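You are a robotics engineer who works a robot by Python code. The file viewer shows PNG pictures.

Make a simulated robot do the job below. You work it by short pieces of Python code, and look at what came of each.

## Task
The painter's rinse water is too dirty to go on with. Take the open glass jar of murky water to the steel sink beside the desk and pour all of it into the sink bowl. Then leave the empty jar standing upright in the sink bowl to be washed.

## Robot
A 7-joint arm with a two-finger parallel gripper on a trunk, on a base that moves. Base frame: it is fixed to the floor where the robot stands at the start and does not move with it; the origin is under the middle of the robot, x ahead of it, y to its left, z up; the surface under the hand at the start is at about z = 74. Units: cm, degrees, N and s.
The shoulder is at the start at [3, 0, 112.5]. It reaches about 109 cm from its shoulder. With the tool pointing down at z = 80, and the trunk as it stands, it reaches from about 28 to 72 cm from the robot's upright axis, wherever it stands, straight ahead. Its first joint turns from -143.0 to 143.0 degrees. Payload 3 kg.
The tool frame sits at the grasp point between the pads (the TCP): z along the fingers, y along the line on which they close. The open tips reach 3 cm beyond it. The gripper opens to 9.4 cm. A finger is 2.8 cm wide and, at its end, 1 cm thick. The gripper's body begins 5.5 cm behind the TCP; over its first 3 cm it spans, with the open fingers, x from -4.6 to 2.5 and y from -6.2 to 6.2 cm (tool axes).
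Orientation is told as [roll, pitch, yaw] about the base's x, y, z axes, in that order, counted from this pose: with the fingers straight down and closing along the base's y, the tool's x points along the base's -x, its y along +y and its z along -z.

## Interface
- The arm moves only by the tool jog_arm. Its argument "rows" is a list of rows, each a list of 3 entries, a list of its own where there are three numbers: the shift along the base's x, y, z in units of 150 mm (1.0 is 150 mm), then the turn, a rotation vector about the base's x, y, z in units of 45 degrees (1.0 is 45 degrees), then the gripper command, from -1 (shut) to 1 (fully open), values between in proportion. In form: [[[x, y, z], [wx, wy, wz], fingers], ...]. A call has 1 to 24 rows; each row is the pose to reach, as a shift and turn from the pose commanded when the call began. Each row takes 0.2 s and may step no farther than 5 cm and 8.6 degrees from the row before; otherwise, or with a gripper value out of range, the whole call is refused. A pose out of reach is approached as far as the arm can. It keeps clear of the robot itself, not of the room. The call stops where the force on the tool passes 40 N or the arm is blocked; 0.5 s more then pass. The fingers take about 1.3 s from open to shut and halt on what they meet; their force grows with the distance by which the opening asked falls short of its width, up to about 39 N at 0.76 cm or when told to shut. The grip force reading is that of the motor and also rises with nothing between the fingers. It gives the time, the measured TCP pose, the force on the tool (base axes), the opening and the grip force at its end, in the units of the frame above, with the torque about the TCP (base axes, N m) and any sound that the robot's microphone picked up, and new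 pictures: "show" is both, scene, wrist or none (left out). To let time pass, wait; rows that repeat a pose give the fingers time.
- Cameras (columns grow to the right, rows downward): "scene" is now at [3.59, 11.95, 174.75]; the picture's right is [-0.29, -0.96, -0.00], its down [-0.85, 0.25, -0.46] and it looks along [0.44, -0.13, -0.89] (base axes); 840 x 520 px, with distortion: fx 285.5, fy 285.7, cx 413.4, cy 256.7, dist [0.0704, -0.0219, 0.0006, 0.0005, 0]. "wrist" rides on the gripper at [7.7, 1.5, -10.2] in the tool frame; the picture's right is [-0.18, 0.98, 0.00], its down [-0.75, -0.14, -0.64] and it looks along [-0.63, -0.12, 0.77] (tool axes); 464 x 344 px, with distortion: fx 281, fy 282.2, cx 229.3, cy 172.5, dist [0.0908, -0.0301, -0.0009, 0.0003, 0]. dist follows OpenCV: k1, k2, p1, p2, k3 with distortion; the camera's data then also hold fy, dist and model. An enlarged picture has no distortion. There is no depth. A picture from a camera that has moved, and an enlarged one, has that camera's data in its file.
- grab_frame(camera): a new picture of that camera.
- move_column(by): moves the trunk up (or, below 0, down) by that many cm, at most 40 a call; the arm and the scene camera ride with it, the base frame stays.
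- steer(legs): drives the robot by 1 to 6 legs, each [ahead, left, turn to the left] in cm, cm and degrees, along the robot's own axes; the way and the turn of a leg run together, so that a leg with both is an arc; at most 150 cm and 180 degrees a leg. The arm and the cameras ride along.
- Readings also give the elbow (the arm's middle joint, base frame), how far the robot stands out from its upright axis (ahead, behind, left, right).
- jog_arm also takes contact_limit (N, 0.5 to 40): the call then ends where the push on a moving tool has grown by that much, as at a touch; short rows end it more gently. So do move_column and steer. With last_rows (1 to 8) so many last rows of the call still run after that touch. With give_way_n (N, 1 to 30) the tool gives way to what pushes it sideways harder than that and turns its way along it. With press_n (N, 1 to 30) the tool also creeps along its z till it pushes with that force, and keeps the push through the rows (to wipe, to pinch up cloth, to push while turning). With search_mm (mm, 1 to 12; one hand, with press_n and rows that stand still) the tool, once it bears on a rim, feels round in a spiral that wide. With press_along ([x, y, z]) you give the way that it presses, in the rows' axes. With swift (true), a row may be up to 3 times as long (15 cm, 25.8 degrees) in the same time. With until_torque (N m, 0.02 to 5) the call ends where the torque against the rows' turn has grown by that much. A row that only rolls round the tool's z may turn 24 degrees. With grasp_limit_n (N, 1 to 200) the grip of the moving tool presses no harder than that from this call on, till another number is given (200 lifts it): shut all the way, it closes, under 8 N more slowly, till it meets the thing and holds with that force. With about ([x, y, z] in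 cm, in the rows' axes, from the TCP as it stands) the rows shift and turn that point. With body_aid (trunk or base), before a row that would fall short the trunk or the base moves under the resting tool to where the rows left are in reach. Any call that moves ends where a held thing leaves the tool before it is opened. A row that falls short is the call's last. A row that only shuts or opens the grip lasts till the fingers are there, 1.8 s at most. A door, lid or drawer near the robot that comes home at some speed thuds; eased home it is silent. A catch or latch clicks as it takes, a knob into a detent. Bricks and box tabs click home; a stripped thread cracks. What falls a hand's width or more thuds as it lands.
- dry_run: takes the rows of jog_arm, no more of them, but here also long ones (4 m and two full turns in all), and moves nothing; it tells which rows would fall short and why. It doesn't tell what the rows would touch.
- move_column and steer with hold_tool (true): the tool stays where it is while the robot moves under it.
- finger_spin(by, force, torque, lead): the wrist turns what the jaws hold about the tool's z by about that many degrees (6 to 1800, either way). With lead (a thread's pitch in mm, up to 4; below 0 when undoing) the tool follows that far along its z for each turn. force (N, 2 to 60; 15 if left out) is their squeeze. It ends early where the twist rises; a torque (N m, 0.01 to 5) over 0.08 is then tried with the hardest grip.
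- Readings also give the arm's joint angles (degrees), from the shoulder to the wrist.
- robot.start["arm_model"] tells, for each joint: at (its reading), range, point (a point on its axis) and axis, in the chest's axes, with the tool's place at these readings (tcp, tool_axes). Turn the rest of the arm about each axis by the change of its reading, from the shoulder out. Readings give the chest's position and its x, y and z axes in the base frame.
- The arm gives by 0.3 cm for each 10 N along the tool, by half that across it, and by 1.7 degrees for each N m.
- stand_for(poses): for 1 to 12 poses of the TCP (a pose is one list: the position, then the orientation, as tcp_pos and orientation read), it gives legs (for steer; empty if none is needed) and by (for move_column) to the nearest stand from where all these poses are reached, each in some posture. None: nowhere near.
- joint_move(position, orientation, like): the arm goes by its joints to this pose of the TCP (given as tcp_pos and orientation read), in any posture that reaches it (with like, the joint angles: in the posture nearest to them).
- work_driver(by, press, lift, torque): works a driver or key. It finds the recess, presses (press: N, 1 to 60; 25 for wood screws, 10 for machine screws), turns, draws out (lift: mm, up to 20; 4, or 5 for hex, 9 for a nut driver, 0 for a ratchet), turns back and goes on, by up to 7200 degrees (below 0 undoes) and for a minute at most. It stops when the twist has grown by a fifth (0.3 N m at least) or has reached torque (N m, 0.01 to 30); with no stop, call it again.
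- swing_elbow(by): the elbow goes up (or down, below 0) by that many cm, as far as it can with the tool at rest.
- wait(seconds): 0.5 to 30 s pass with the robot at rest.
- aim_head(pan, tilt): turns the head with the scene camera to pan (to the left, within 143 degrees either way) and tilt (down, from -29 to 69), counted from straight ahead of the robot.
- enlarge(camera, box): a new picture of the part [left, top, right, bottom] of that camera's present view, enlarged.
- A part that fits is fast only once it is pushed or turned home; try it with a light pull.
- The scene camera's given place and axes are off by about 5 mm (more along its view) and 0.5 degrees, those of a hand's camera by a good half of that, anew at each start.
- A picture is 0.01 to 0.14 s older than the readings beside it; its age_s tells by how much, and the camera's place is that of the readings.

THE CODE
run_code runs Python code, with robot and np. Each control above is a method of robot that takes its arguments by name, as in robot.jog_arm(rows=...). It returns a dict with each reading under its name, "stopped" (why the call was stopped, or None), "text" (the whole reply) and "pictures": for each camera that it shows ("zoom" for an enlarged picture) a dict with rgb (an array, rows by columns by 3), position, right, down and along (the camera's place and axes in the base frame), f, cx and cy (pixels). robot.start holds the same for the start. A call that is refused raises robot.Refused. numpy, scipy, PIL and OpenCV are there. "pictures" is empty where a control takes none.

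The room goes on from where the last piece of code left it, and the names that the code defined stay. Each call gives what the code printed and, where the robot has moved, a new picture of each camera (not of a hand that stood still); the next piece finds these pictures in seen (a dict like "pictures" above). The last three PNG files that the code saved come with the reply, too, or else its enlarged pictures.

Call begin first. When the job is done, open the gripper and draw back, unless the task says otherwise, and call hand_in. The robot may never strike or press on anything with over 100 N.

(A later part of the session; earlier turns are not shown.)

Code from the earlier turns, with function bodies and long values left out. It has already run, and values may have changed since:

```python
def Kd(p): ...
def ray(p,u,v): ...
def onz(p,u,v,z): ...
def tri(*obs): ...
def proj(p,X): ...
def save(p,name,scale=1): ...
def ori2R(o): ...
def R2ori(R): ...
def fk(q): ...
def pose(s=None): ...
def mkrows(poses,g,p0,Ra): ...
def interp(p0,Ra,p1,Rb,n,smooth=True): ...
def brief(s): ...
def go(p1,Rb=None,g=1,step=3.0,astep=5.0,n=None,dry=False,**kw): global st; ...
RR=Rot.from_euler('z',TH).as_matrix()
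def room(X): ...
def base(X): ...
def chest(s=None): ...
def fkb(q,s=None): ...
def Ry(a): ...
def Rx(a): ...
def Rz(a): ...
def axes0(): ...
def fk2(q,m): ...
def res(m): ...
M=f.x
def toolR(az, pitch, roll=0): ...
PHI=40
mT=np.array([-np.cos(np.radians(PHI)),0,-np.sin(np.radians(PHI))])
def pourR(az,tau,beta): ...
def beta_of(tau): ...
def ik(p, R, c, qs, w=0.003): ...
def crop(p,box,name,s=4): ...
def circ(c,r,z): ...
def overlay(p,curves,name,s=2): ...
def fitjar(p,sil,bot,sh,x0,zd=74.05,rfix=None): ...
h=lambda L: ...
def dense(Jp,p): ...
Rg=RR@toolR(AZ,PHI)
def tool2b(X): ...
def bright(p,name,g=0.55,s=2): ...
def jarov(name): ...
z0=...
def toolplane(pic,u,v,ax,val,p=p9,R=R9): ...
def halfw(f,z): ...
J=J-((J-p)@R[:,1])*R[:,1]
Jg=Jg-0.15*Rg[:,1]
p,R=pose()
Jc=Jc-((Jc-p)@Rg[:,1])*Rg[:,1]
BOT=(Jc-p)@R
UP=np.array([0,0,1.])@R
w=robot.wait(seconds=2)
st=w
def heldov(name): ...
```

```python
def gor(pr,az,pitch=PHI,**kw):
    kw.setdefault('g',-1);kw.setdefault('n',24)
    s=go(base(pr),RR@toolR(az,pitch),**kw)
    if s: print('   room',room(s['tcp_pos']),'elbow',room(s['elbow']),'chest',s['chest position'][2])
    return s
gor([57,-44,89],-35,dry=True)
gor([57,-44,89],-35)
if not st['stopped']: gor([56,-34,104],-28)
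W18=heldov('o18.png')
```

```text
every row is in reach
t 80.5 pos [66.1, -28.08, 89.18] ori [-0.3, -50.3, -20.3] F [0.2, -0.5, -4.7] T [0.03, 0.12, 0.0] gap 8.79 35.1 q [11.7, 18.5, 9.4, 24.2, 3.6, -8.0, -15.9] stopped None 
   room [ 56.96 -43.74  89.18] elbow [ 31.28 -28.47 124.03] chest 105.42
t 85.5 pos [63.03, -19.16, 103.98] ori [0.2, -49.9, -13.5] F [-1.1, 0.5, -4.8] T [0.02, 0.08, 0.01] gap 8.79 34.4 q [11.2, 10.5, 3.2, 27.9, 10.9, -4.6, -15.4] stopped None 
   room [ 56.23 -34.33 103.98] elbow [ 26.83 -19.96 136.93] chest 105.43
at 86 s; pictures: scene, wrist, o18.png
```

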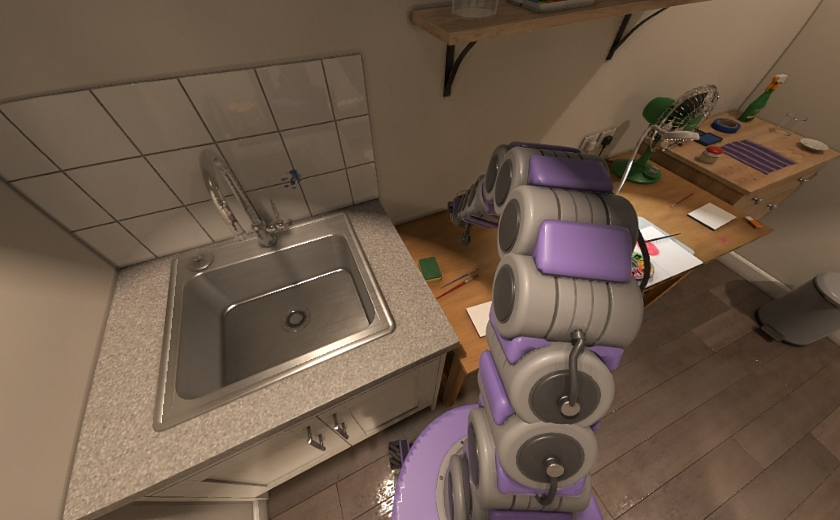

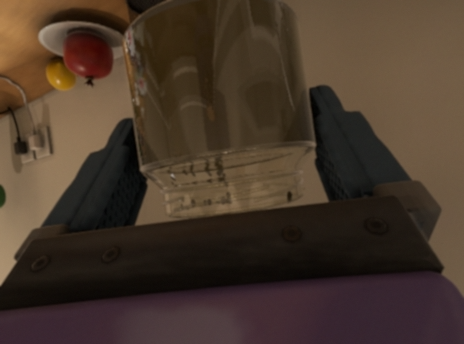

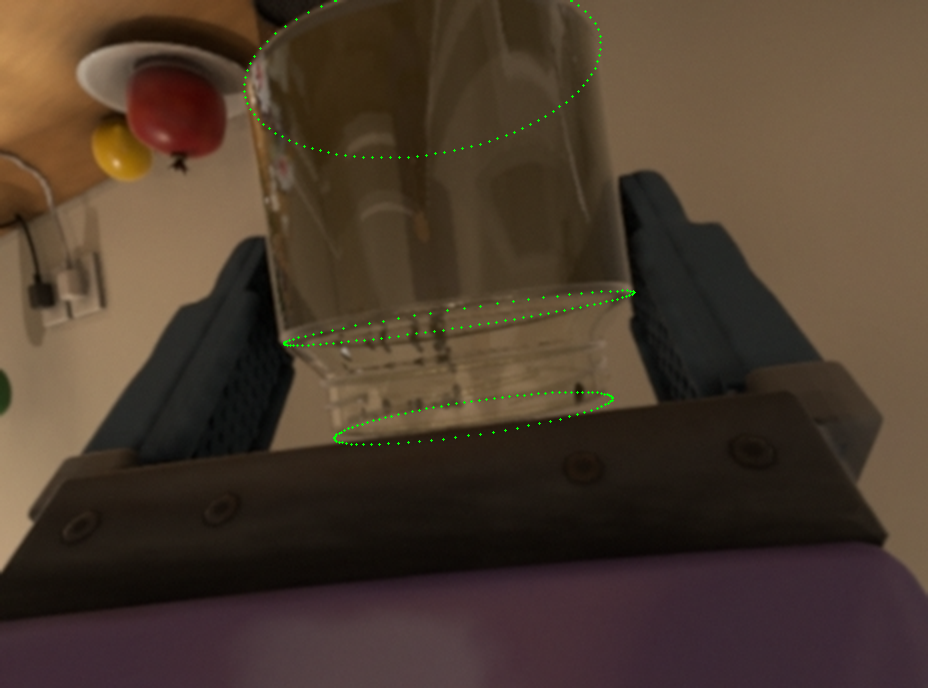

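```python
def d_counter(X):
    X=np.atleast_2d(X)
    def box(lo,hi):
        d=np.maximum(np.maximum(np.array(lo)-X,X-np.array(hi)),0);return np.linalg.norm(d,axis=1)
    return np.min([box([26.4,-16,0],[40,65,91.8]),box([75.5,-16,0],[90,65,91.8]),box([26.4,-16,0],[90,2.2,91.8]),box([26.4,46.8,0],[90,65,91.8])],axis=0)
tt=np.linspace(0,np.pi,14)
TAP=np.vstack([np.linspace([81.3,24.8,91],[81.3,24.8,114.5],14),np.stack([72.8+8.5*np.cos(tt),np.full(14,25.),114.5+8.5*np.sin(tt)],1),np.linspace([64.3,25.1,114.5],[64.3,25.1,109.6],5),np.linspace([81,18,97],[81,17.5,107],5)])
def d_tap(X): return np.linalg.norm(np.atleast_2d(X)[:,None]-TAP[None],axis=2).min(1)-1.5
e1=np.cross(UP,[0,1,0]);e1/=np.linalg.norm(e1);e2=np.cross(UP,e1);t_=np.linspace(0,2*np.pi,16)[:,None]
JARP=np.vstack([BOT+UP*hh+rr*(np.cos(t_)*e1+np.sin(t_)*e2) for hh,rr in((0,4.4),(5.9,4.4),(8.4,3.6))])
GRP=np.array([[x,y,z] for x in (-4.8,0,3.5) for y in (-6.8,0,6.8) for z in (-5.5,-9,-12)])
CAM=np.array([8.6,1.7,-11.3])
def clear(pr,Rr,q,c,jar=True):
    Jp=room(fk2(q,M)[2]+c)
    wr=np.vstack([np.linspace(pr-13*Rr[:,2],Jp[11],3),Jp[9:11]]);fo=np.linspace(Jp[8],Jp[9],4);up=Jp[2:9]
    out={}
    for nm,X,rad in (('jar',JARP@Rr.T+pr,0),('grip',GRP@Rr.T+pr,0),('cam',Rr@CAM+pr,2.7),('wrist',wr,6.5),('fore',fo,7.5),('upper',up,9)):
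        if nm=='jar' and not jar: continue
        out[nm]=(round(float(d_counter(X).min()-rad),1),round(float(d_tap(X).min()-rad),1))
    return out
def beta_of(tau): return 45 if tau<=100 else 45-40*(tau-100)/48
MOUTH=BOT+UP*8.4
def pourpose(tau,az=17):
    Rr,pi,ro,dT=pourR(az,tau,beta_of(tau))
    z=np.interp(tau,[0,30,60,90,110,130,148],[93,90,88,91.5,96.5,101.5,106])
    a=np.interp(tau,[0,60,110,148],[57,57,56,55]);b=np.interp(tau,[0,60,110,148],[18,18,16,14.5])
    pr=np.array([a,b,z]);return pr,Rr,dT
c=np.array([-3.7,-4.3,108]);q=np.array([-30,15,0,20,0,-10,0.])
for tau in (0,15,30,45,60,75,90,100,110,120,130,140,148):
    pr,Rr,dT=pourpose(tau);q,e=ik(base(pr),RR@Rr,c,q)
    print(tau,'lip',pr+Rr@(MOUTH+3.3*dT),'dir',Rr@UP,q.round(0),round(e,2),clear(pr,Rr,q,c))
for cz in (106,112):
  for a,b,az in [(65,35,29),(66,36,35),(67,15,15),(62,36.5,45)]:
    c=np.array([-3.7,-4.3,cz]);Rr=toolR(az,40);pr=np.array([a,b,74.5])-Rr@BOT
    q,e=ik(base(pr),RR@Rr,c,np.array([-40,25,0,15,0,-5,0.]));print(cz,a,b,az,q.round(0),round(e,2),clear(pr,Rr,q,c))
```

```text
0 lip [60.15 21.43 95.24] dir [0. 0. 1.] [-36.  15.  -0.  30.   6. -12.  -1.] 0.0 {'jar': (11.9, 13.8), 'grip': (7.4, 12.5), 'cam': (0.8, 24.1), 'wrist': (5.6, 13.2), 'fore': (17.7, 22.6), 'upper': (28.3, 26.7)}
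15 lip [59.51 22.4  92.49] dir [0.07 0.25 0.96] [-35.  16.  -2.  28.   6.  -6. -15.] 0.0 {'jar': (10.8, 16.1), 'grip': (6.7, 13.0), 'cam': (2.0, 23.9), 'wrist': (6.6, 11.9), 'fore': (18.7, 20.2), 'upper': (28.2, 26.0)}
30 lip [58.02 23.06 89.68] dir [-0.02  0.5   0.86] [-33.  17.  -4.  26.  -0.  -3. -29.] 0.0 {'jar': (10.0, 17.2), 'grip': (5.9, 11.1), 'cam': (4.1, 23.5), 'wrist': (6.9, 11.2), 'fore': (18.6, 18.4), 'upper': (28.0, 25.0)}
45 lip [56.08 22.83 87.39] dir [-0.3   0.65  0.7 ] [-32.  17.  -6.  26.  -8.  -2. -47.] 0.0 {'jar': (9.8, 17.6), 'grip': (5.7, 9.6), 'cam': (4.4, 22.5), 'wrist': (6.5, 11.4), 'fore': (17.9, 17.9), 'upper': (27.8, 24.3)}
60 lip [54.88 21.8  85.21] dir [-0.61  0.61  0.5 ] [-31.  17.  -7.  27.  -1.  -6. -76.] 0.0 {'jar': (9.8, 17.5), 'grip': (3.7, 12.2), 'cam': (3.9, 21.4), 'wrist': (4.9, 13.0), 'fore': (15.9, 19.0), 'upper': (26.6, 24.0)}
75 lip [54.47 20.13 85.97] dir [-0.83  0.5   0.25] [ -33.   17.   -5.   29.    4.  -11. -101.] 0.0 {'jar': (9.5, 16.4), 'grip': (2.5, 13.3), 'cam': (5.5, 20.3), 'wrist': (3.8, 14.4), 'fore': (15.6, 21.7), 'upper': (26.8, 25.1)}
90 lip [54.8  18.75 86.99] dir [-0.92  0.39 -0.  ] [ -34.   17.   -3.   32.    5.  -18. -118.] 0.0 {'jar': (9.2, 15.7), 'grip': (2.3, 13.0), 'cam': (7.0, 20.1), 'wrist': (2.5, 16.3), 'fore': (14.3, 24.6), 'upper': (25.8, 25.6)}
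100 lip [55.26 17.98 89.17] dir [-0.93  0.33 -0.18] [ -35.   16.   -2.   33.    5.  -22. -127.] 0.0 {'jar': (9.2, 12.7), 'grip': (2.6, 12.9), 'cam': (8.9, 20.0), 'wrist': (2.6, 17.0), 'fore': (14.2, 26.5), 'upper': (25.7, 26.3)}
110 lip [55.71 17.07 91.35] dir [-0.92  0.2  -0.35] [ -35.   15.   -2.   34.    5.  -24. -140.] 0.0 {'jar': (10.2, 9.9), 'grip': (3.7, 12.9), 'cam': (12.4, 19.0), 'wrist': (3.8, 17.1), 'fore': (15.2, 27.6), 'upper': (26.8, 27.5)}
120 lip [56.26 16.34 93.73] dir [-0.86  0.07 -0.5 ] [ -34.   15.   -2.   35.    5.  -26. -152.] 0.0 {'jar': (11.1, 7.9), 'grip': (5.3, 13.7), 'cam': (15.2, 19.0), 'wrist': (4.8, 17.4), 'fore': (15.6, 28.8), 'upper': (27.1, 28.2)}
130 lip [56.89 15.8  96.32] dir [-0.76 -0.03 -0.65] [ -34.   15.   -2.   36.    5.  -30. -162.] 0.0 {'jar': (11.9, 6.2), 'grip': (6.5, 14.8), 'cam': (17.4, 19.8), 'wrist': (5.4, 17.9), 'fore': (15.3, 29.6), 'upper': (26.7, 28.5)}
140 lip [57.5  15.46 99.1 ] dir [-0.63 -0.09 -0.77] [ -36.   17.  -34.   36.   51.  -27. -124.] 0.24 {'jar': (13.0, 5.2), 'grip': (7.2, 15.8), 'cam': (18.3, 20.9), 'wrist': (5.4, 18.4), 'fore': (9.9, 32.2), 'upper': (17.6, 34.2)}
148 lip [ 57.93  15.31 101.47] dir [-0.51 -0.12 -0.85] [ -36.   18.  -34.   36.   60.  -29. -129.] 0.1 {'jar': (14.4, 5.1), 'grip': (7.9, 16.5), 'cam': (18.7, 22.0), 'wrist': (4.9, 18.5), 'fore': (8.5, 32.7), 'upper': (16.2, 34.2)}
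106 65 35 29 [-45.  25.  -0.  19.   4.  -7.  -2.] 0.0 {'jar': (6.1, 16.1), 'grip': (7.2, 14.5), 'cam': (7.6, 27.6), 'wrist': (2.5, 13.3), 'fore': (4.6, 13.4), 'upper': (14.0, 17.3)}
106 66 36 35 [-41.  26.  -1.  17. -16.  -6.  12.] 0.0 {'jar': (5.1, 16.0), 'grip': (6.8, 13.1), 'cam': (9.3, 26.8), 'wrist': (4.0, 11.7), 'fore': (4.9, 11.9), 'upper': (13.4, 16.3)}
106 67 15 15 [-30.  23.   1.  23.   0. -11.  -1.] 0.0 {'jar': (4.1, 14.5), 'grip': (2.8, 17.9), 'cam': (7.6, 29.4), 'wrist': (2.1, 17.5), 'fore': (5.6, 17.9), 'upper': (16.1, 19.6)}
106 62 36.5 45 [-40.  25.  -1.  20. -33.  -8.  21.] 0.0 {'jar': (5.9, 19.2), 'grip': (7.5, 16.0), 'cam': (6.9, 27.7), 'wrist': (2.8, 13.2), 'fore': (5.0, 13.2), 'upper': (14.5, 17.0)}
112 65 35 29 [-45.  28.  -0.  17.   3.  -7.  -2.] 0.0 {'jar': (6.1, 16.1), 'grip': (7.2, 14.5), 'cam': (7.6, 27.6), 'wrist': (2.6, 13.2), 'fore': (4.8, 13.2), 'upper': (14.4, 16.7)}
112 66 36 35 [-41.  29.  -2.  15. -13.  -6.   9.] 0.0 {'jar': (5.1, 16.0), 'grip': (6.8, 13.1), 'cam': (9.3, 26.8), 'wrist': (4.0, 11.6), 'fore': (5.1, 11.7), 'upper': (13.7, 15.9)}
112 67 15 15 [-31.  26.   1.  22.   0. -12.  -0.] 0.0 {'jar': (4.1, 14.5), 'grip': (2.8, 17.9), 'cam': (7.6, 29.4), 'wrist': (2.1, 17.5), 'fore': (5.9, 17.6), 'upper': (16.4, 18.8)}
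112 62 36.5 45 [-39.  28.  -2.  18. -30.  -9.  17.] 0.0 {'jar': (5.9, 19.2), 'grip': (7.5, 16.0), 'cam': (6.9, 27.7), 'wrist': (2.9, 13.1), 'fore': (5.2, 13.0), 'upper': (14.9, 16.4)}
at 86 s; pictures: none, as the robot has not moved
```

```python
def pourpose(tau,az=15):
    Rr,pi,ro,dT=pourR(az,tau,beta_of(tau))
    z=np.interp(tau,[0,30,60,90,110,130,148],[96.5,91.5,89.5,92.5,96.5,100.5,105])
    a=np.interp(tau,[0,60,110,148],[58,58.5,58.5,58.5]);b=np.interp(tau,[0,60,110,148],[17,17.5,14.5,11.5])
    return np.array([a,b,z]),Rr,dT
c=np.array([-3.7,-4.3,105.5]);q=np.array([-30,15,0,20,0,-10,0.])
for tau in (0,15,30,45,60,75,90,100,110,120,130,140,148):
    pr,Rr,dT=pourpose(tau);q,e=ik(base(pr),RR@Rr,c,q)
    print(tau,'lip',pr+Rr@(MOUTH+3.3*dT),q.round(0),round(e,2),clear(pr,Rr,q,c))
gor([57,-11,104],-8)
if not st['stopped']: gor([56.5,12,102],13)
st2=robot.aim_head(pan=14,tilt=52)
W19=heldov('o19.png')
```

```text
0 lip [61.27 20.32 98.74] [-35.  13.  -1.  30.   9.  -9.  -3.] 0.0 {'jar': (10.8, 10.6), 'grip': (8.6, 9.5), 'cam': (3.9, 21.8), 'wrist': (9.0, 11.7), 'fore': (20.6, 23.2), 'upper': (27.1, 29.5)}
15 lip [60.79 21.44 94.99] [-33.  14.  -3.  27.   8.  -4. -14.] 0.0 {'jar': (9.9, 13.8), 'grip': (8.5, 11.1), 'cam': (4.4, 22.1), 'wrist': (9.2, 10.5), 'fore': (20.7, 20.5), 'upper': (26.8, 27.9)}
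30 lip [59.44 22.27 91.18] [-32.  15.  -4.  26.  -3.  -1. -26.] 0.0 {'jar': (9.2, 16.0), 'grip': (7.7, 10.6), 'cam': (5.7, 22.3), 'wrist': (8.8, 9.9), 'fore': (19.7, 18.2), 'upper': (26.4, 26.0)}
45 lip [57.63 22.23 88.89] [-32.  16.  -4.  25. -16.  -0. -40.] 0.0 {'jar': (9.1, 16.2), 'grip': (7.5, 8.2), 'cam': (5.1, 21.4), 'wrist': (8.5, 10.0), 'fore': (19.0, 17.6), 'upper': (26.3, 25.3)}
60 lip [56.51 21.37 86.71] [-29.  16.  -9.  26.  -9.  -4. -63.] 0.0 {'jar': (9.2, 16.1), 'grip': (5.8, 10.1), 'cam': (4.8, 20.4), 'wrist': (6.9, 11.3), 'fore': (17.0, 18.5), 'upper': (26.2, 24.9)}
75 lip [56.37 19.41 87.22] [-30.  15.  -8.  28.   3.  -9. -95.] 0.0 {'jar': (8.6, 14.4), 'grip': (4.5, 11.8), 'cam': (6.2, 19.5), 'wrist': (6.0, 12.8), 'fore': (16.4, 21.1), 'upper': (26.4, 25.9)}
90 lip [56.97 17.71 87.99] [ -32.   15.   -5.   31.    6.  -15. -116.] 0.0 {'jar': (8.0, 13.8), 'grip': (4.3, 11.9), 'cam': (7.5, 19.6), 'wrist': (4.4, 14.8), 'fore': (14.9, 23.8), 'upper': (26.1, 26.3)}
100 lip [57.61 16.71 89.67] [ -33.   15.   -2.   32.    5.  -20. -127.] 0.0 {'jar': (7.9, 13.0), 'grip': (4.8, 11.9), 'cam': (9.0, 19.7), 'wrist': (4.0, 15.6), 'fore': (14.3, 25.6), 'upper': (25.8, 26.9)}
110 lip [58.25 15.58 91.35] [ -32.   14.   -2.   33.    5.  -21. -140.] 0.0 {'jar': (8.7, 10.7), 'grip': (5.8, 11.6), 'cam': (12.0, 18.8), 'wrist': (4.7, 15.8), 'fore': (14.8, 26.6), 'upper': (26.3, 27.7)}
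120 lip [59.05 14.42 93.23] [ -31.   14.   -2.   34.    4.  -24. -152.] 0.0 {'jar': (9.1, 9.0), 'grip': (5.0, 12.2), 'cam': (14.3, 18.8), 'wrist': (5.0, 16.4), 'fore': (14.7, 27.8), 'upper': (26.2, 28.2)}
130 lip [59.93 13.46 95.32] [ -30.   14.   -2.   35.    3.  -28. -162.] 0.0 {'jar': (9.4, 7.7), 'grip': (4.6, 13.1), 'cam': (15.8, 19.4), 'wrist': (4.8, 17.0), 'fore': (13.9, 28.8), 'upper': (25.5, 28.2)}
140 lip [60.81 12.69 98.1 ] [ -29.   15.   -1.   35.    2.  -32. -170.] 0.0 {'jar': (10.4, 6.8), 'grip': (5.5, 13.9), 'cam': (17.2, 20.4), 'wrist': (4.5, 17.5), 'fore': (13.1, 29.4), 'upper': (24.5, 28.2)}
148 lip [ 61.46  12.2  100.47] [ -29.   15.   -4.   35.    6.  -35. -171.] 0.0 {'jar': (11.6, 6.9), 'grip': (6.5, 14.5), 'cam': (17.7, 21.3), 'wrist': (3.9, 17.7), 'fore': (12.0, 28.9), 'upper': (23.3, 27.4)}
t 91.3 pos [57.54, 3.54, 103.81] ori [-0.1, -49.8, 6.2] F [0.0, 0.3, -5.5] T [0.0, 0.11, -0.02] gap 8.79 35.2 q [-9.2, 7.8, 2.5, 32.1, 10.2, -7.3, -12.3] stopped None 
   room [ 56.59 -10.98 103.81] elbow [ 26.72  -8.21 138.34] chest 105.57
t 96.6 pos [51.79, 26.02, 101.89] ori [-0.1, -50.2, 27.6] F [0.3, 0.0, -5.3] T [-0.06, 0.08, 0.0] gap 8.79 34.6 q [-31.3, 9.1, 1.9, 31.4, 9.1, -7.9, -9.8] stopped None 
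   room [ 56.66  12.22 101.89] elbow [ 28.06   4.07 136.66] chest 105.5
at 98 s; pictures: scene, wrist, o19.png
```

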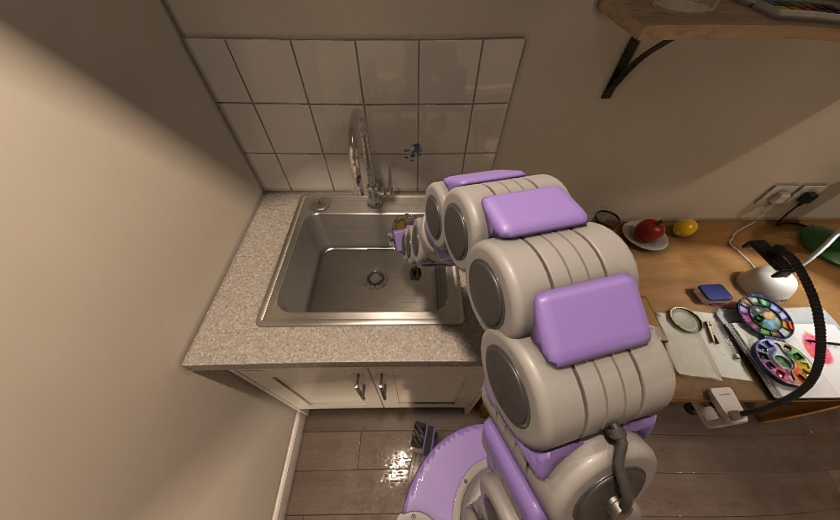

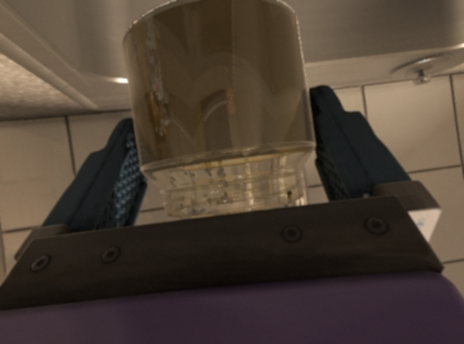

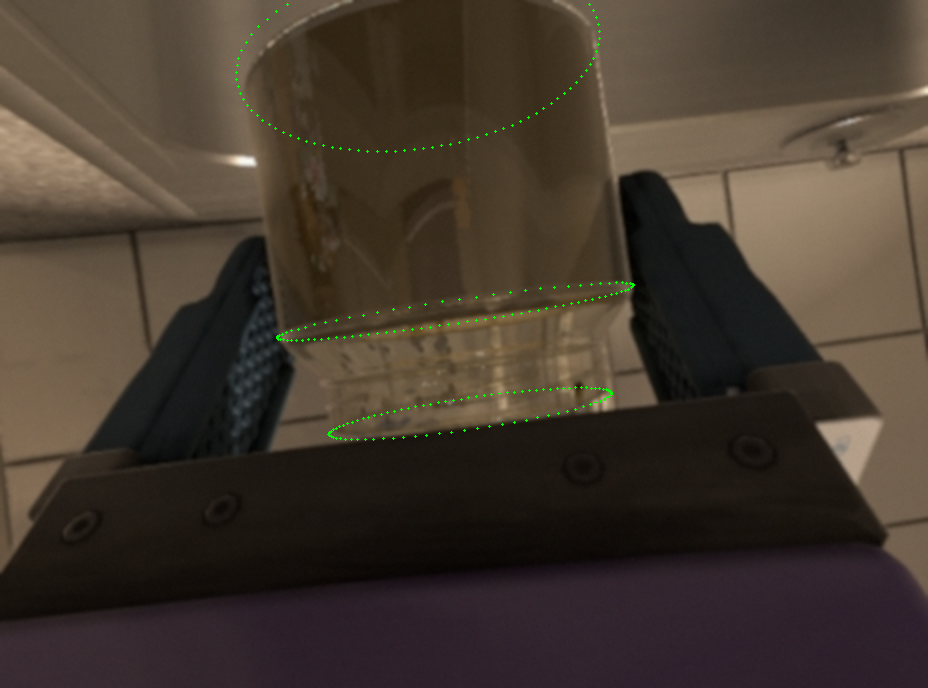

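```python
pr,Rr,_=pourpose(0)
go(base(pr),RR@Rr,g=-1,n=16)
p,R=pose()
def pposes(ts): return [(base(pourpose(t)[0]),RR@pourpose(t)[1]) for t in ts]
print(robot.dry_run(rows=mkrows(pposes(np.linspace(6,148,24)),-1,p,R))['text'])
w=robot.wait(seconds=2);print(w['mean force'])
save(robot.enlarge(camera='scene',box=[270,150,500,330])['pictures']['zoom'],'s.png')
```

```text
t 101.9 pos [52.0, 30.87, 96.73] ori [0.2, -49.9, 29.4] F [0.9, 0.2, -4.8] T [-0.04, 0.09, 0.03] gap 8.79 34.9 q [-35.9, 12.4, 1.5, 30.0, 10.6, -9.3, -8.3] stopped None 
every row is in reach
[-0.05, -0.02, -5.16]
at 104 s; pictures: scene, wrist, s.png
```

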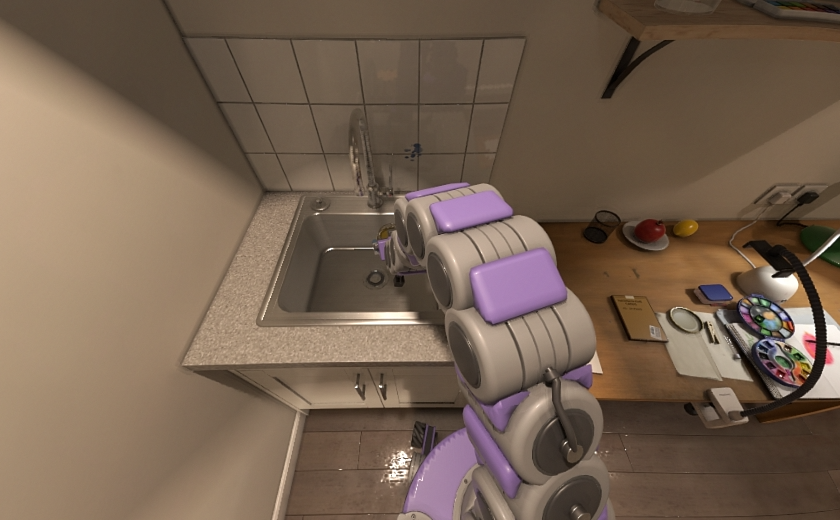

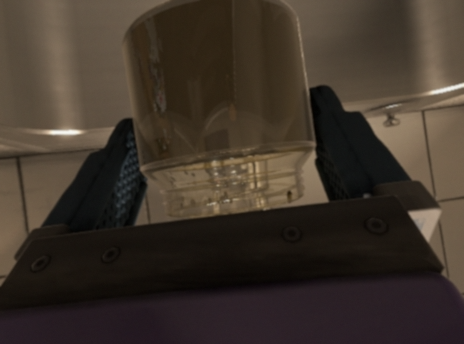

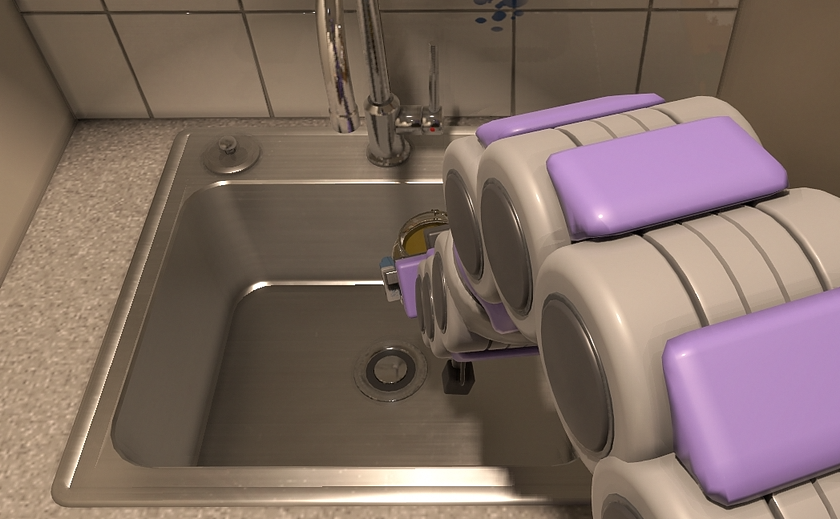

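```python
TAU=0
def tilt(t1,n=24,**kw):
    global st,TAU
    p,R=pose()
    s=np.arange(1,n+1)/n; s=0.5*s+0.5*(0.5-0.5*np.cos(np.pi*s))
    st=robot.jog_arm(rows=mkrows(pposes(TAU+(t1-TAU)*s),-1,p,R),**kw);brief(st)
    p,R=pose();print('   tilt',round(float(np.degrees(np.arccos((R@UP)[2]))),1),'room',room(p),'elbow',room(st['elbow']),clear(room(p),RR.T@R,np.array(st['joint angles']),np.array(st['chest position'])))
    if not st['stopped']: TAU=t1
    return st
tilt(28,n=20)
if not st['stopped']:
    tilt(55,show='both')
    save(robot.enlarge(camera='scene',box=[270,150,500,330])['pictures']['zoom'],'s.png')
    save(st['pictures']['wrist'],'w.png',2)
```

```text
t 108.5 pos [52.02, 31.46, 91.82] ori [-22.2, -27.6, 70.8] F [0.2, 0.1, -5.6] T [-0.01, 0.07, 0.04] gap 8.79 34.6 q [-32.0, 14.7, -4.5, 26.2, -3.9, -1.3, -20.9] stopped None 
   tilt 28.3 room [58.24 17.43 91.82] elbow [ 33.24  10.9  130.25] {'jar': (9.4, 15.8), 'grip': (7.8, 10.8), 'cam': (5.4, 22.2), 'wrist': (8.9, 9.8), 'fore': (20.2, 18.8), 'upper': (26.4, 26.6)}
t 113.9 pos [52.29, 31.41, 89.82] ori [-35.1, -3.9, 114.2] F [0.7, 0.0, -4.4] T [0.0, 0.07, 0.03] gap 8.78 34.2 q [-28.6, 15.4, -9.1, 26.0, -25.2, -2.5, -41.2] stopped None 
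   tilt 55.0 room [58.49 17.32 89.82] elbow [ 33.35  12.05 128.73] {'jar': (9.0, 16.7), 'grip': (6.9, 9.1), 'cam': (4.7, 20.7), 'wrist': (7.7, 10.7), 'fore': (18.4, 18.4), 'upper': (26.2, 25.5)}
at 114 s; pictures: scene, wrist, s.png, w.png
```

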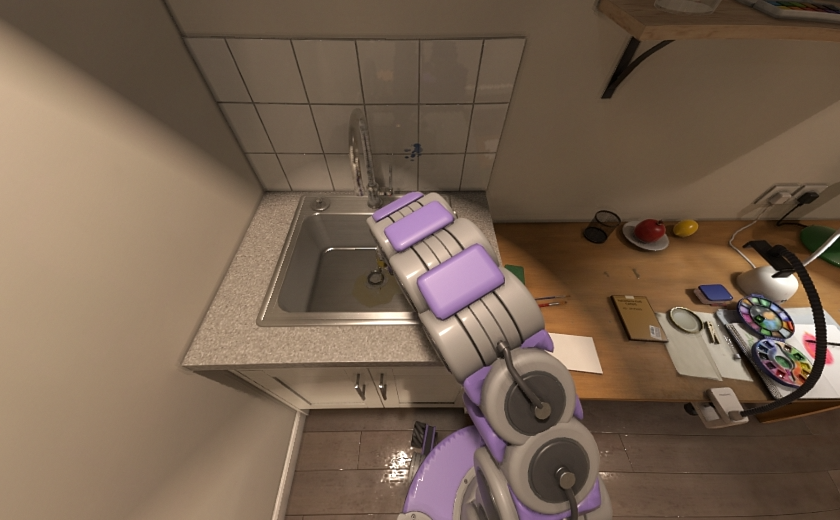

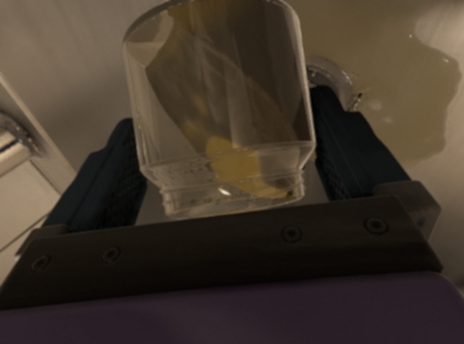

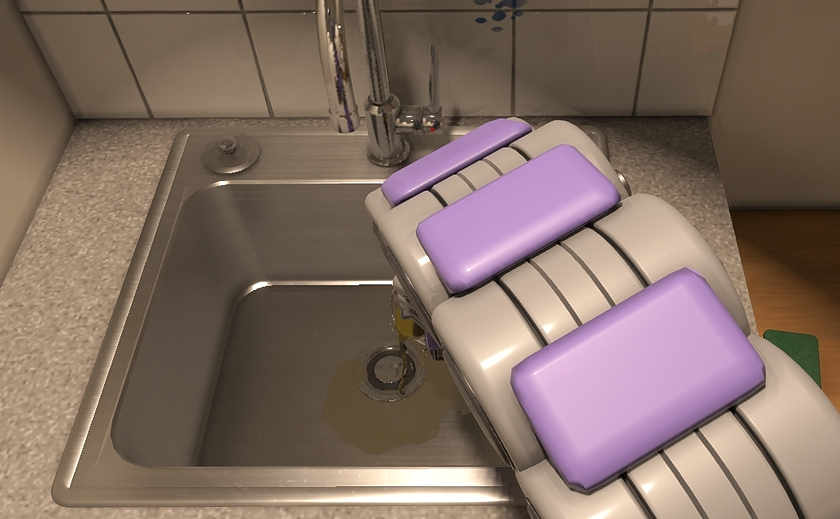

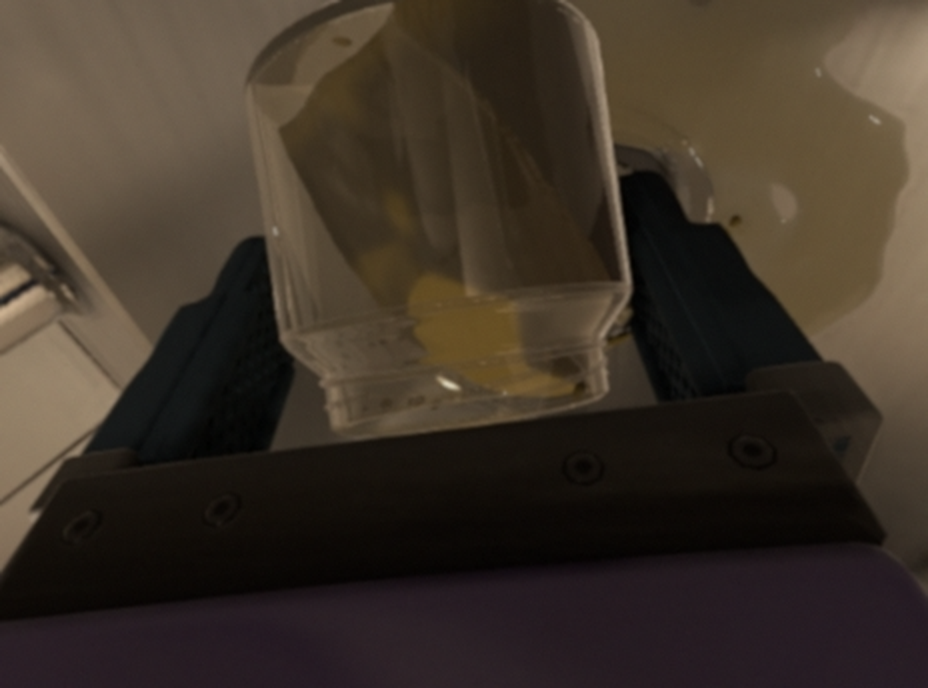

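```python
tilt(82)
if not st['stopped']:
    tilt(110,show='both')
    save(robot.enlarge(camera='scene',box=[270,150,500,330])['pictures']['zoom'],'s.png')
    save(st['pictures']['wrist'],'w.png',2)
```

```text
t 122.1 pos [52.61, 30.33, 91.67] ori [-48.3, 19.9, 136.5] F [0.2, 0.5, -2.3] T [0.01, 0.09, 0.0] gap 8.78 34.1 q [-15.5, 14.7, -35.8, 27.9, 1.4, -11.1, -54.8] stopped None 
   tilt 82.1 room [58.53 16.19 91.67] elbow [ 26.21  17.63 123.07] {'jar': (8.3, 13.9), 'grip': (4.3, 11.9), 'cam': (6.8, 19.5), 'wrist': (5.3, 13.7), 'fore': (14.5, 23.7), 'upper': (22.6, 29.2)}
t 127.4 pos [52.92, 28.71, 96.48] ori [-57.6, 48.4, 144.9] F [0.5, 1.0, -1.8] T [-0.02, 0.08, -0.02] gap 8.76 34.4 q [-23.5, 15.5, -36.5, 32.2, 27.4, -18.7, -92.4] stopped None 
   tilt 110.4 room [58.42 14.55 96.48] elbow [ 23.8   18.49 120.34] {'jar': (8.7, 10.7), 'grip': (5.7, 11.7), 'cam': (12.0, 18.8), 'wrist': (4.7, 15.9), 'fore': (12.4, 27.9), 'upper': (20.1, 31.2)}
at 127 s; pictures: scene, wrist, s.png, w.png
```

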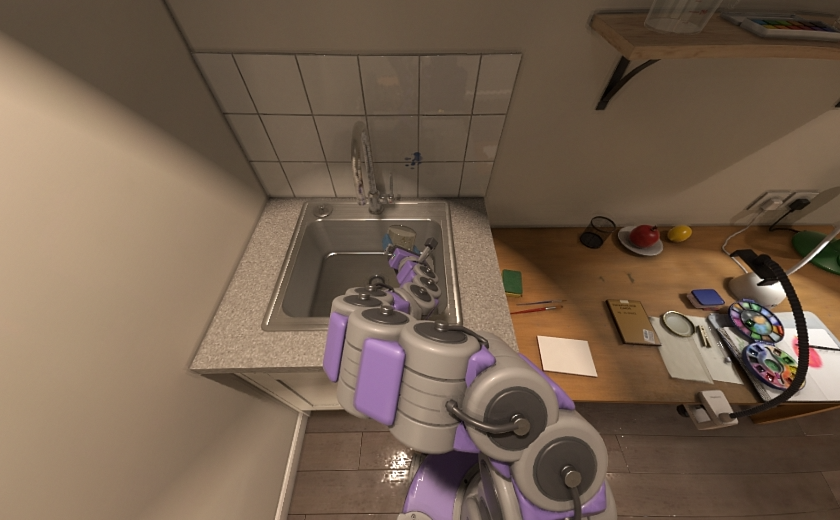

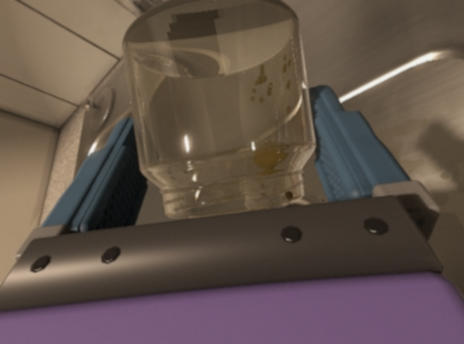

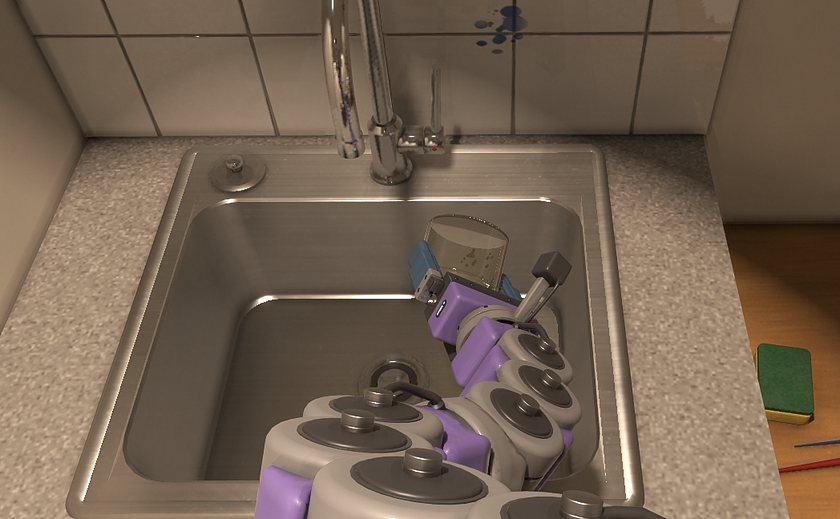

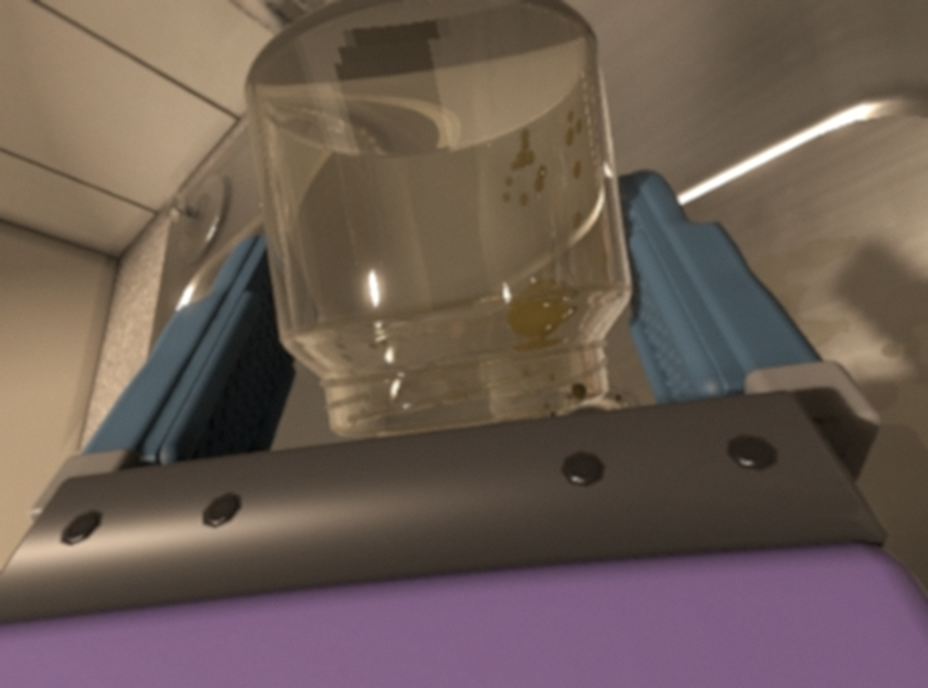

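```python
p,R=pose()
print(robot.dry_run(rows=mkrows(pposes(np.linspace(112,148,19)),-1,p,R))['text'])
tilt(130,n=18,contact_limit=8)
if not st['stopped']: tilt(148,n=18,contact_limit=8)
w=robot.wait(seconds=5);print(w['mean force'])
save(robot.enlarge(camera='scene',box=[340,150,470,290])['pictures']['zoom'],'s.png')
save(robot.enlarge(camera='wrist',box=[90,0,350,230])['pictures']['zoom'],'w.png',2)
```

```text
every row is in reach
t 134.2 pos [53.53, 27.19, 100.5] ori [-61.4, 72.9, 147.1] F [0.6, 0.3, -2.2] T [-0.02, 0.05, 0.01] gap 8.76 34.9 q [-25.8, 16.5, -36.5, 34.0, 40.7, -23.5, -116.2] stopped None 
   tilt 130.1 room [ 58.63  12.92 100.5 ] elbow [ 23.1   18.51 118.49] {'jar': (9.4, 7.7), 'grip': (4.6, 13.0), 'cam': (15.9, 19.3), 'wrist': (5.1, 16.9), 'fore': (11.0, 29.7), 'upper': (18.4, 31.6)}
t 138.4 pos [53.69, 25.65, 104.95] ori [-159.7, 81.2, 50.1] F [-0.3, -0.2, -2.2] T [-0.06, 0.05, -0.01] gap 8.76 34.4 q [-26.8, 18.5, -31.4, 34.6, 50.9, -30.9, -134.8] stopped None 
   tilt 148.3 room [ 58.4   11.39 104.95] elbow [ 25.04  17.64 117.81] {'jar': (11.5, 7.1), 'grip': (6.3, 14.7), 'cam': (17.6, 21.5), 'wrist': (4.4, 17.9), 'fore': (9.0, 30.3), 'upper': (17.2, 29.5)}
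[-0.03, -0.03, -1.99]
at 143 s; pictures: scene, wrist, s.png, w.png
```

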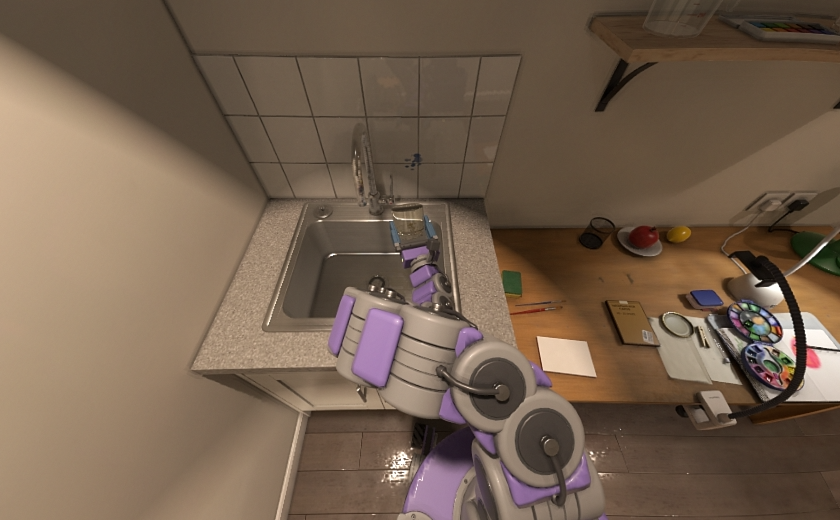

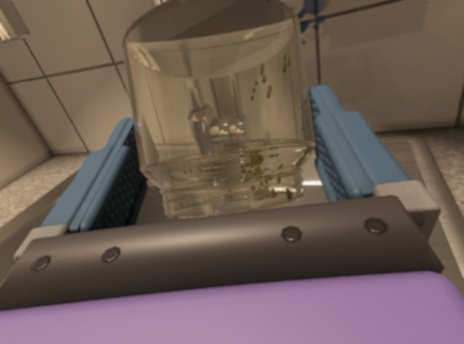

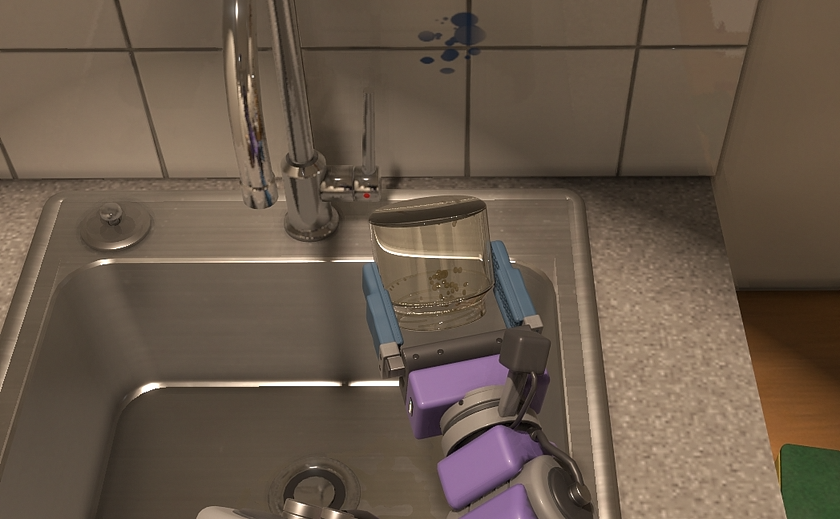

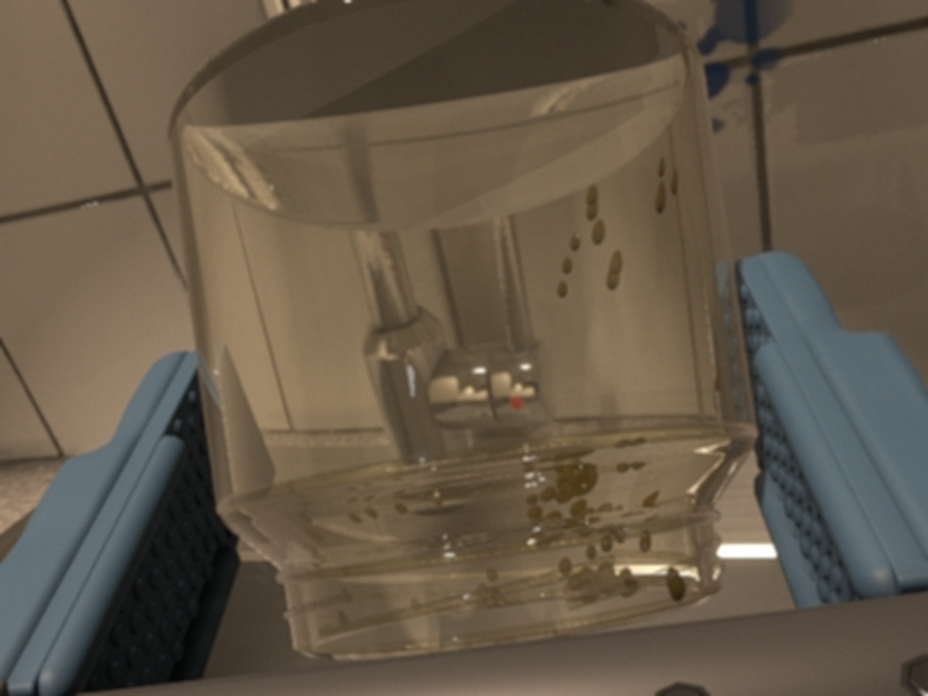

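```python
_pp=pourpose
def pourpose(tau,az=15):
    if tau<=148: return _pp(tau,az)
    Rr,pi,ro,dT=pourR(az,tau,5)
    return np.array([58.5,11.0 if tau>152 else 11.5-(tau-148)/8,105+(tau-148)*0.42]),Rr,dT
st=w
p,R=pose()
d=robot.dry_run(rows=mkrows(pposes(np.linspace(149,157,8)),-1,p,R))['text'];print(d)
if d.startswith('every row'):
    tilt(157,n=10,contact_limit=6)
w=robot.wait(seconds=10);print(w['mean force']);st=w
save(robot.enlarge(camera='wrist',box=[90,0,350,230])['pictures']['zoom'],'w.png',2)
```

```text
every row is in reach
t 145.7 pos [53.83, 25.32, 108.93] ori [-174.6, 72.8, 35.1] F [0.0, -0.2, -2.3] T [-0.02, 0.09, 0.01] gap 8.76 34.0 q [-26.7, 18.5, -30.0, 34.3, 54.9, -33.4, -137.7] stopped None 
   tilt 157.2 room [ 58.46  11.04 108.93] elbow [ 25.85  17.44 118.17] {'jar': (15.1, 7.5), 'grip': (8.8, 14.1), 'cam': (19.6, 22.3), 'wrist': (5.4, 17.2), 'fore': (9.1, 29.8), 'upper': (17.6, 28.9)}
[0.06, -0.02, -1.95]
at 156 s; pictures: scene, wrist, w.png
```

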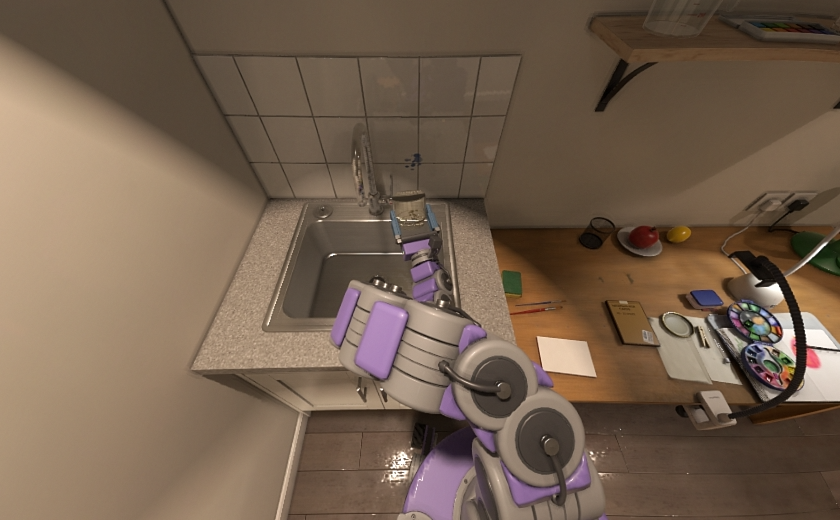

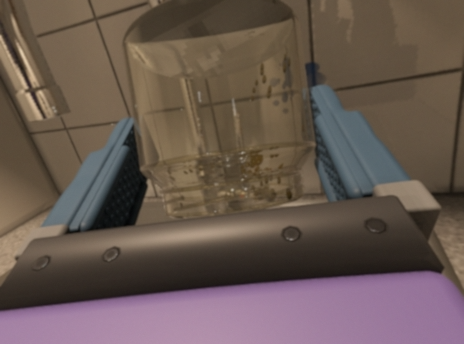

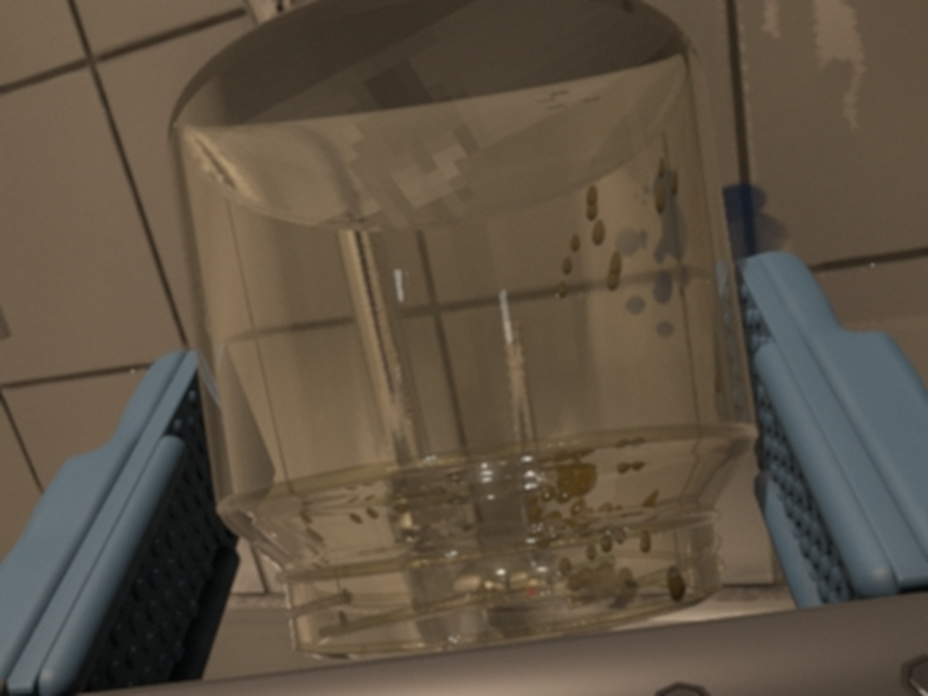

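```python
for t1 in (120,80,40,0):
    p,R=pose()
    d=robot.dry_run(rows=mkrows(pposes(np.linspace(TAU,t1,13)[1:]),-1,p,R))['text']
    if not d.startswith('every row'): print(d);break
    tilt(t1,n=20)
    if st['stopped']: break
W20=heldov('o20.png')
```

```text
t 159.9 pos [53.22, 27.99, 98.63] ori [-57.1, 60.7, 148.7] F [-0.2, 0.2, -1.9] T [-0.01, 0.02, 0.01] gap 8.76 34.2 q [-26.9, 15.9, -30.1, 33.5, 29.2, -22.2, -113.0] stopped None 
   tilt 120.0 room [58.53 13.77 98.63] elbow [ 25.23  18.05 122.32] {'jar': (9.2, 8.9), 'grip': (5.2, 12.1), 'cam': (14.5, 18.7), 'wrist': (5.4, 16.2), 'fore': (13.2, 28.3), 'upper': (21.7, 30.0)}
t 164.4 pos [52.32, 30.33, 91.54] ori [-47.3, 18.1, 135.5] F [0.4, -0.4, -1.3] T [-0.03, 0.08, 0.01] gap 8.76 34.1 q [-29.2, 16.8, -11.0, 29.5, 6.1, -12.6, -97.3] stopped None 
   tilt 80.1 room [58.25 16.26 91.54] elbow [ 33.02  13.   128.12] {'jar': (8.4, 14.3), 'grip': (4.1, 12.0), 'cam': (6.7, 19.6), 'wrist': (5.4, 13.7), 'fore': (16.5, 22.1), 'upper': (27.5, 25.4)}
t 168.8 pos [52.16, 31.33, 90.67] ori [-28.5, -16.7, 91.0] F [0.6, -0.6, -1.7] T [-0.02, 0.03, -0.02] gap 8.76 34.4 q [-34.4, 17.1, -0.7, 25.4, 24.1, -2.1, -75.7] stopped None 
   tilt 40.7 room [58.34 17.27 90.67] elbow [ 35.7   10.71 130.95] {'jar': (9.0, 16.3), 'grip': (7.5, 8.6), 'cam': (5.3, 21.7), 'wrist': (8.7, 9.8), 'fore': (20.1, 17.5), 'upper': (29.2, 24.7)}
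t 173.3 pos [52.1, 31.03, 96.66] ori [-0.1, -50.3, 29.4] F [1.4, -0.2, -1.5] T [-0.03, 0.02, -0.03] gap 8.76 34.1 q [-49.4, 13.2, 29.5, 28.9, 14.6, -13.0, -58.8] stopped None 
   tilt 0.4 room [58.21 17.   96.66] elbow [ 33.39  -1.1  128.6 ] {'jar': (10.8, 10.5), 'grip': (8.7, 9.3), 'cam': (4.1, 21.6), 'wrist': (9.2, 11.6), 'fore': (20.1, 24.5), 'upper': (28.4, 32.0)}
at 173 s; pictures: scene, wrist, o20.png
```

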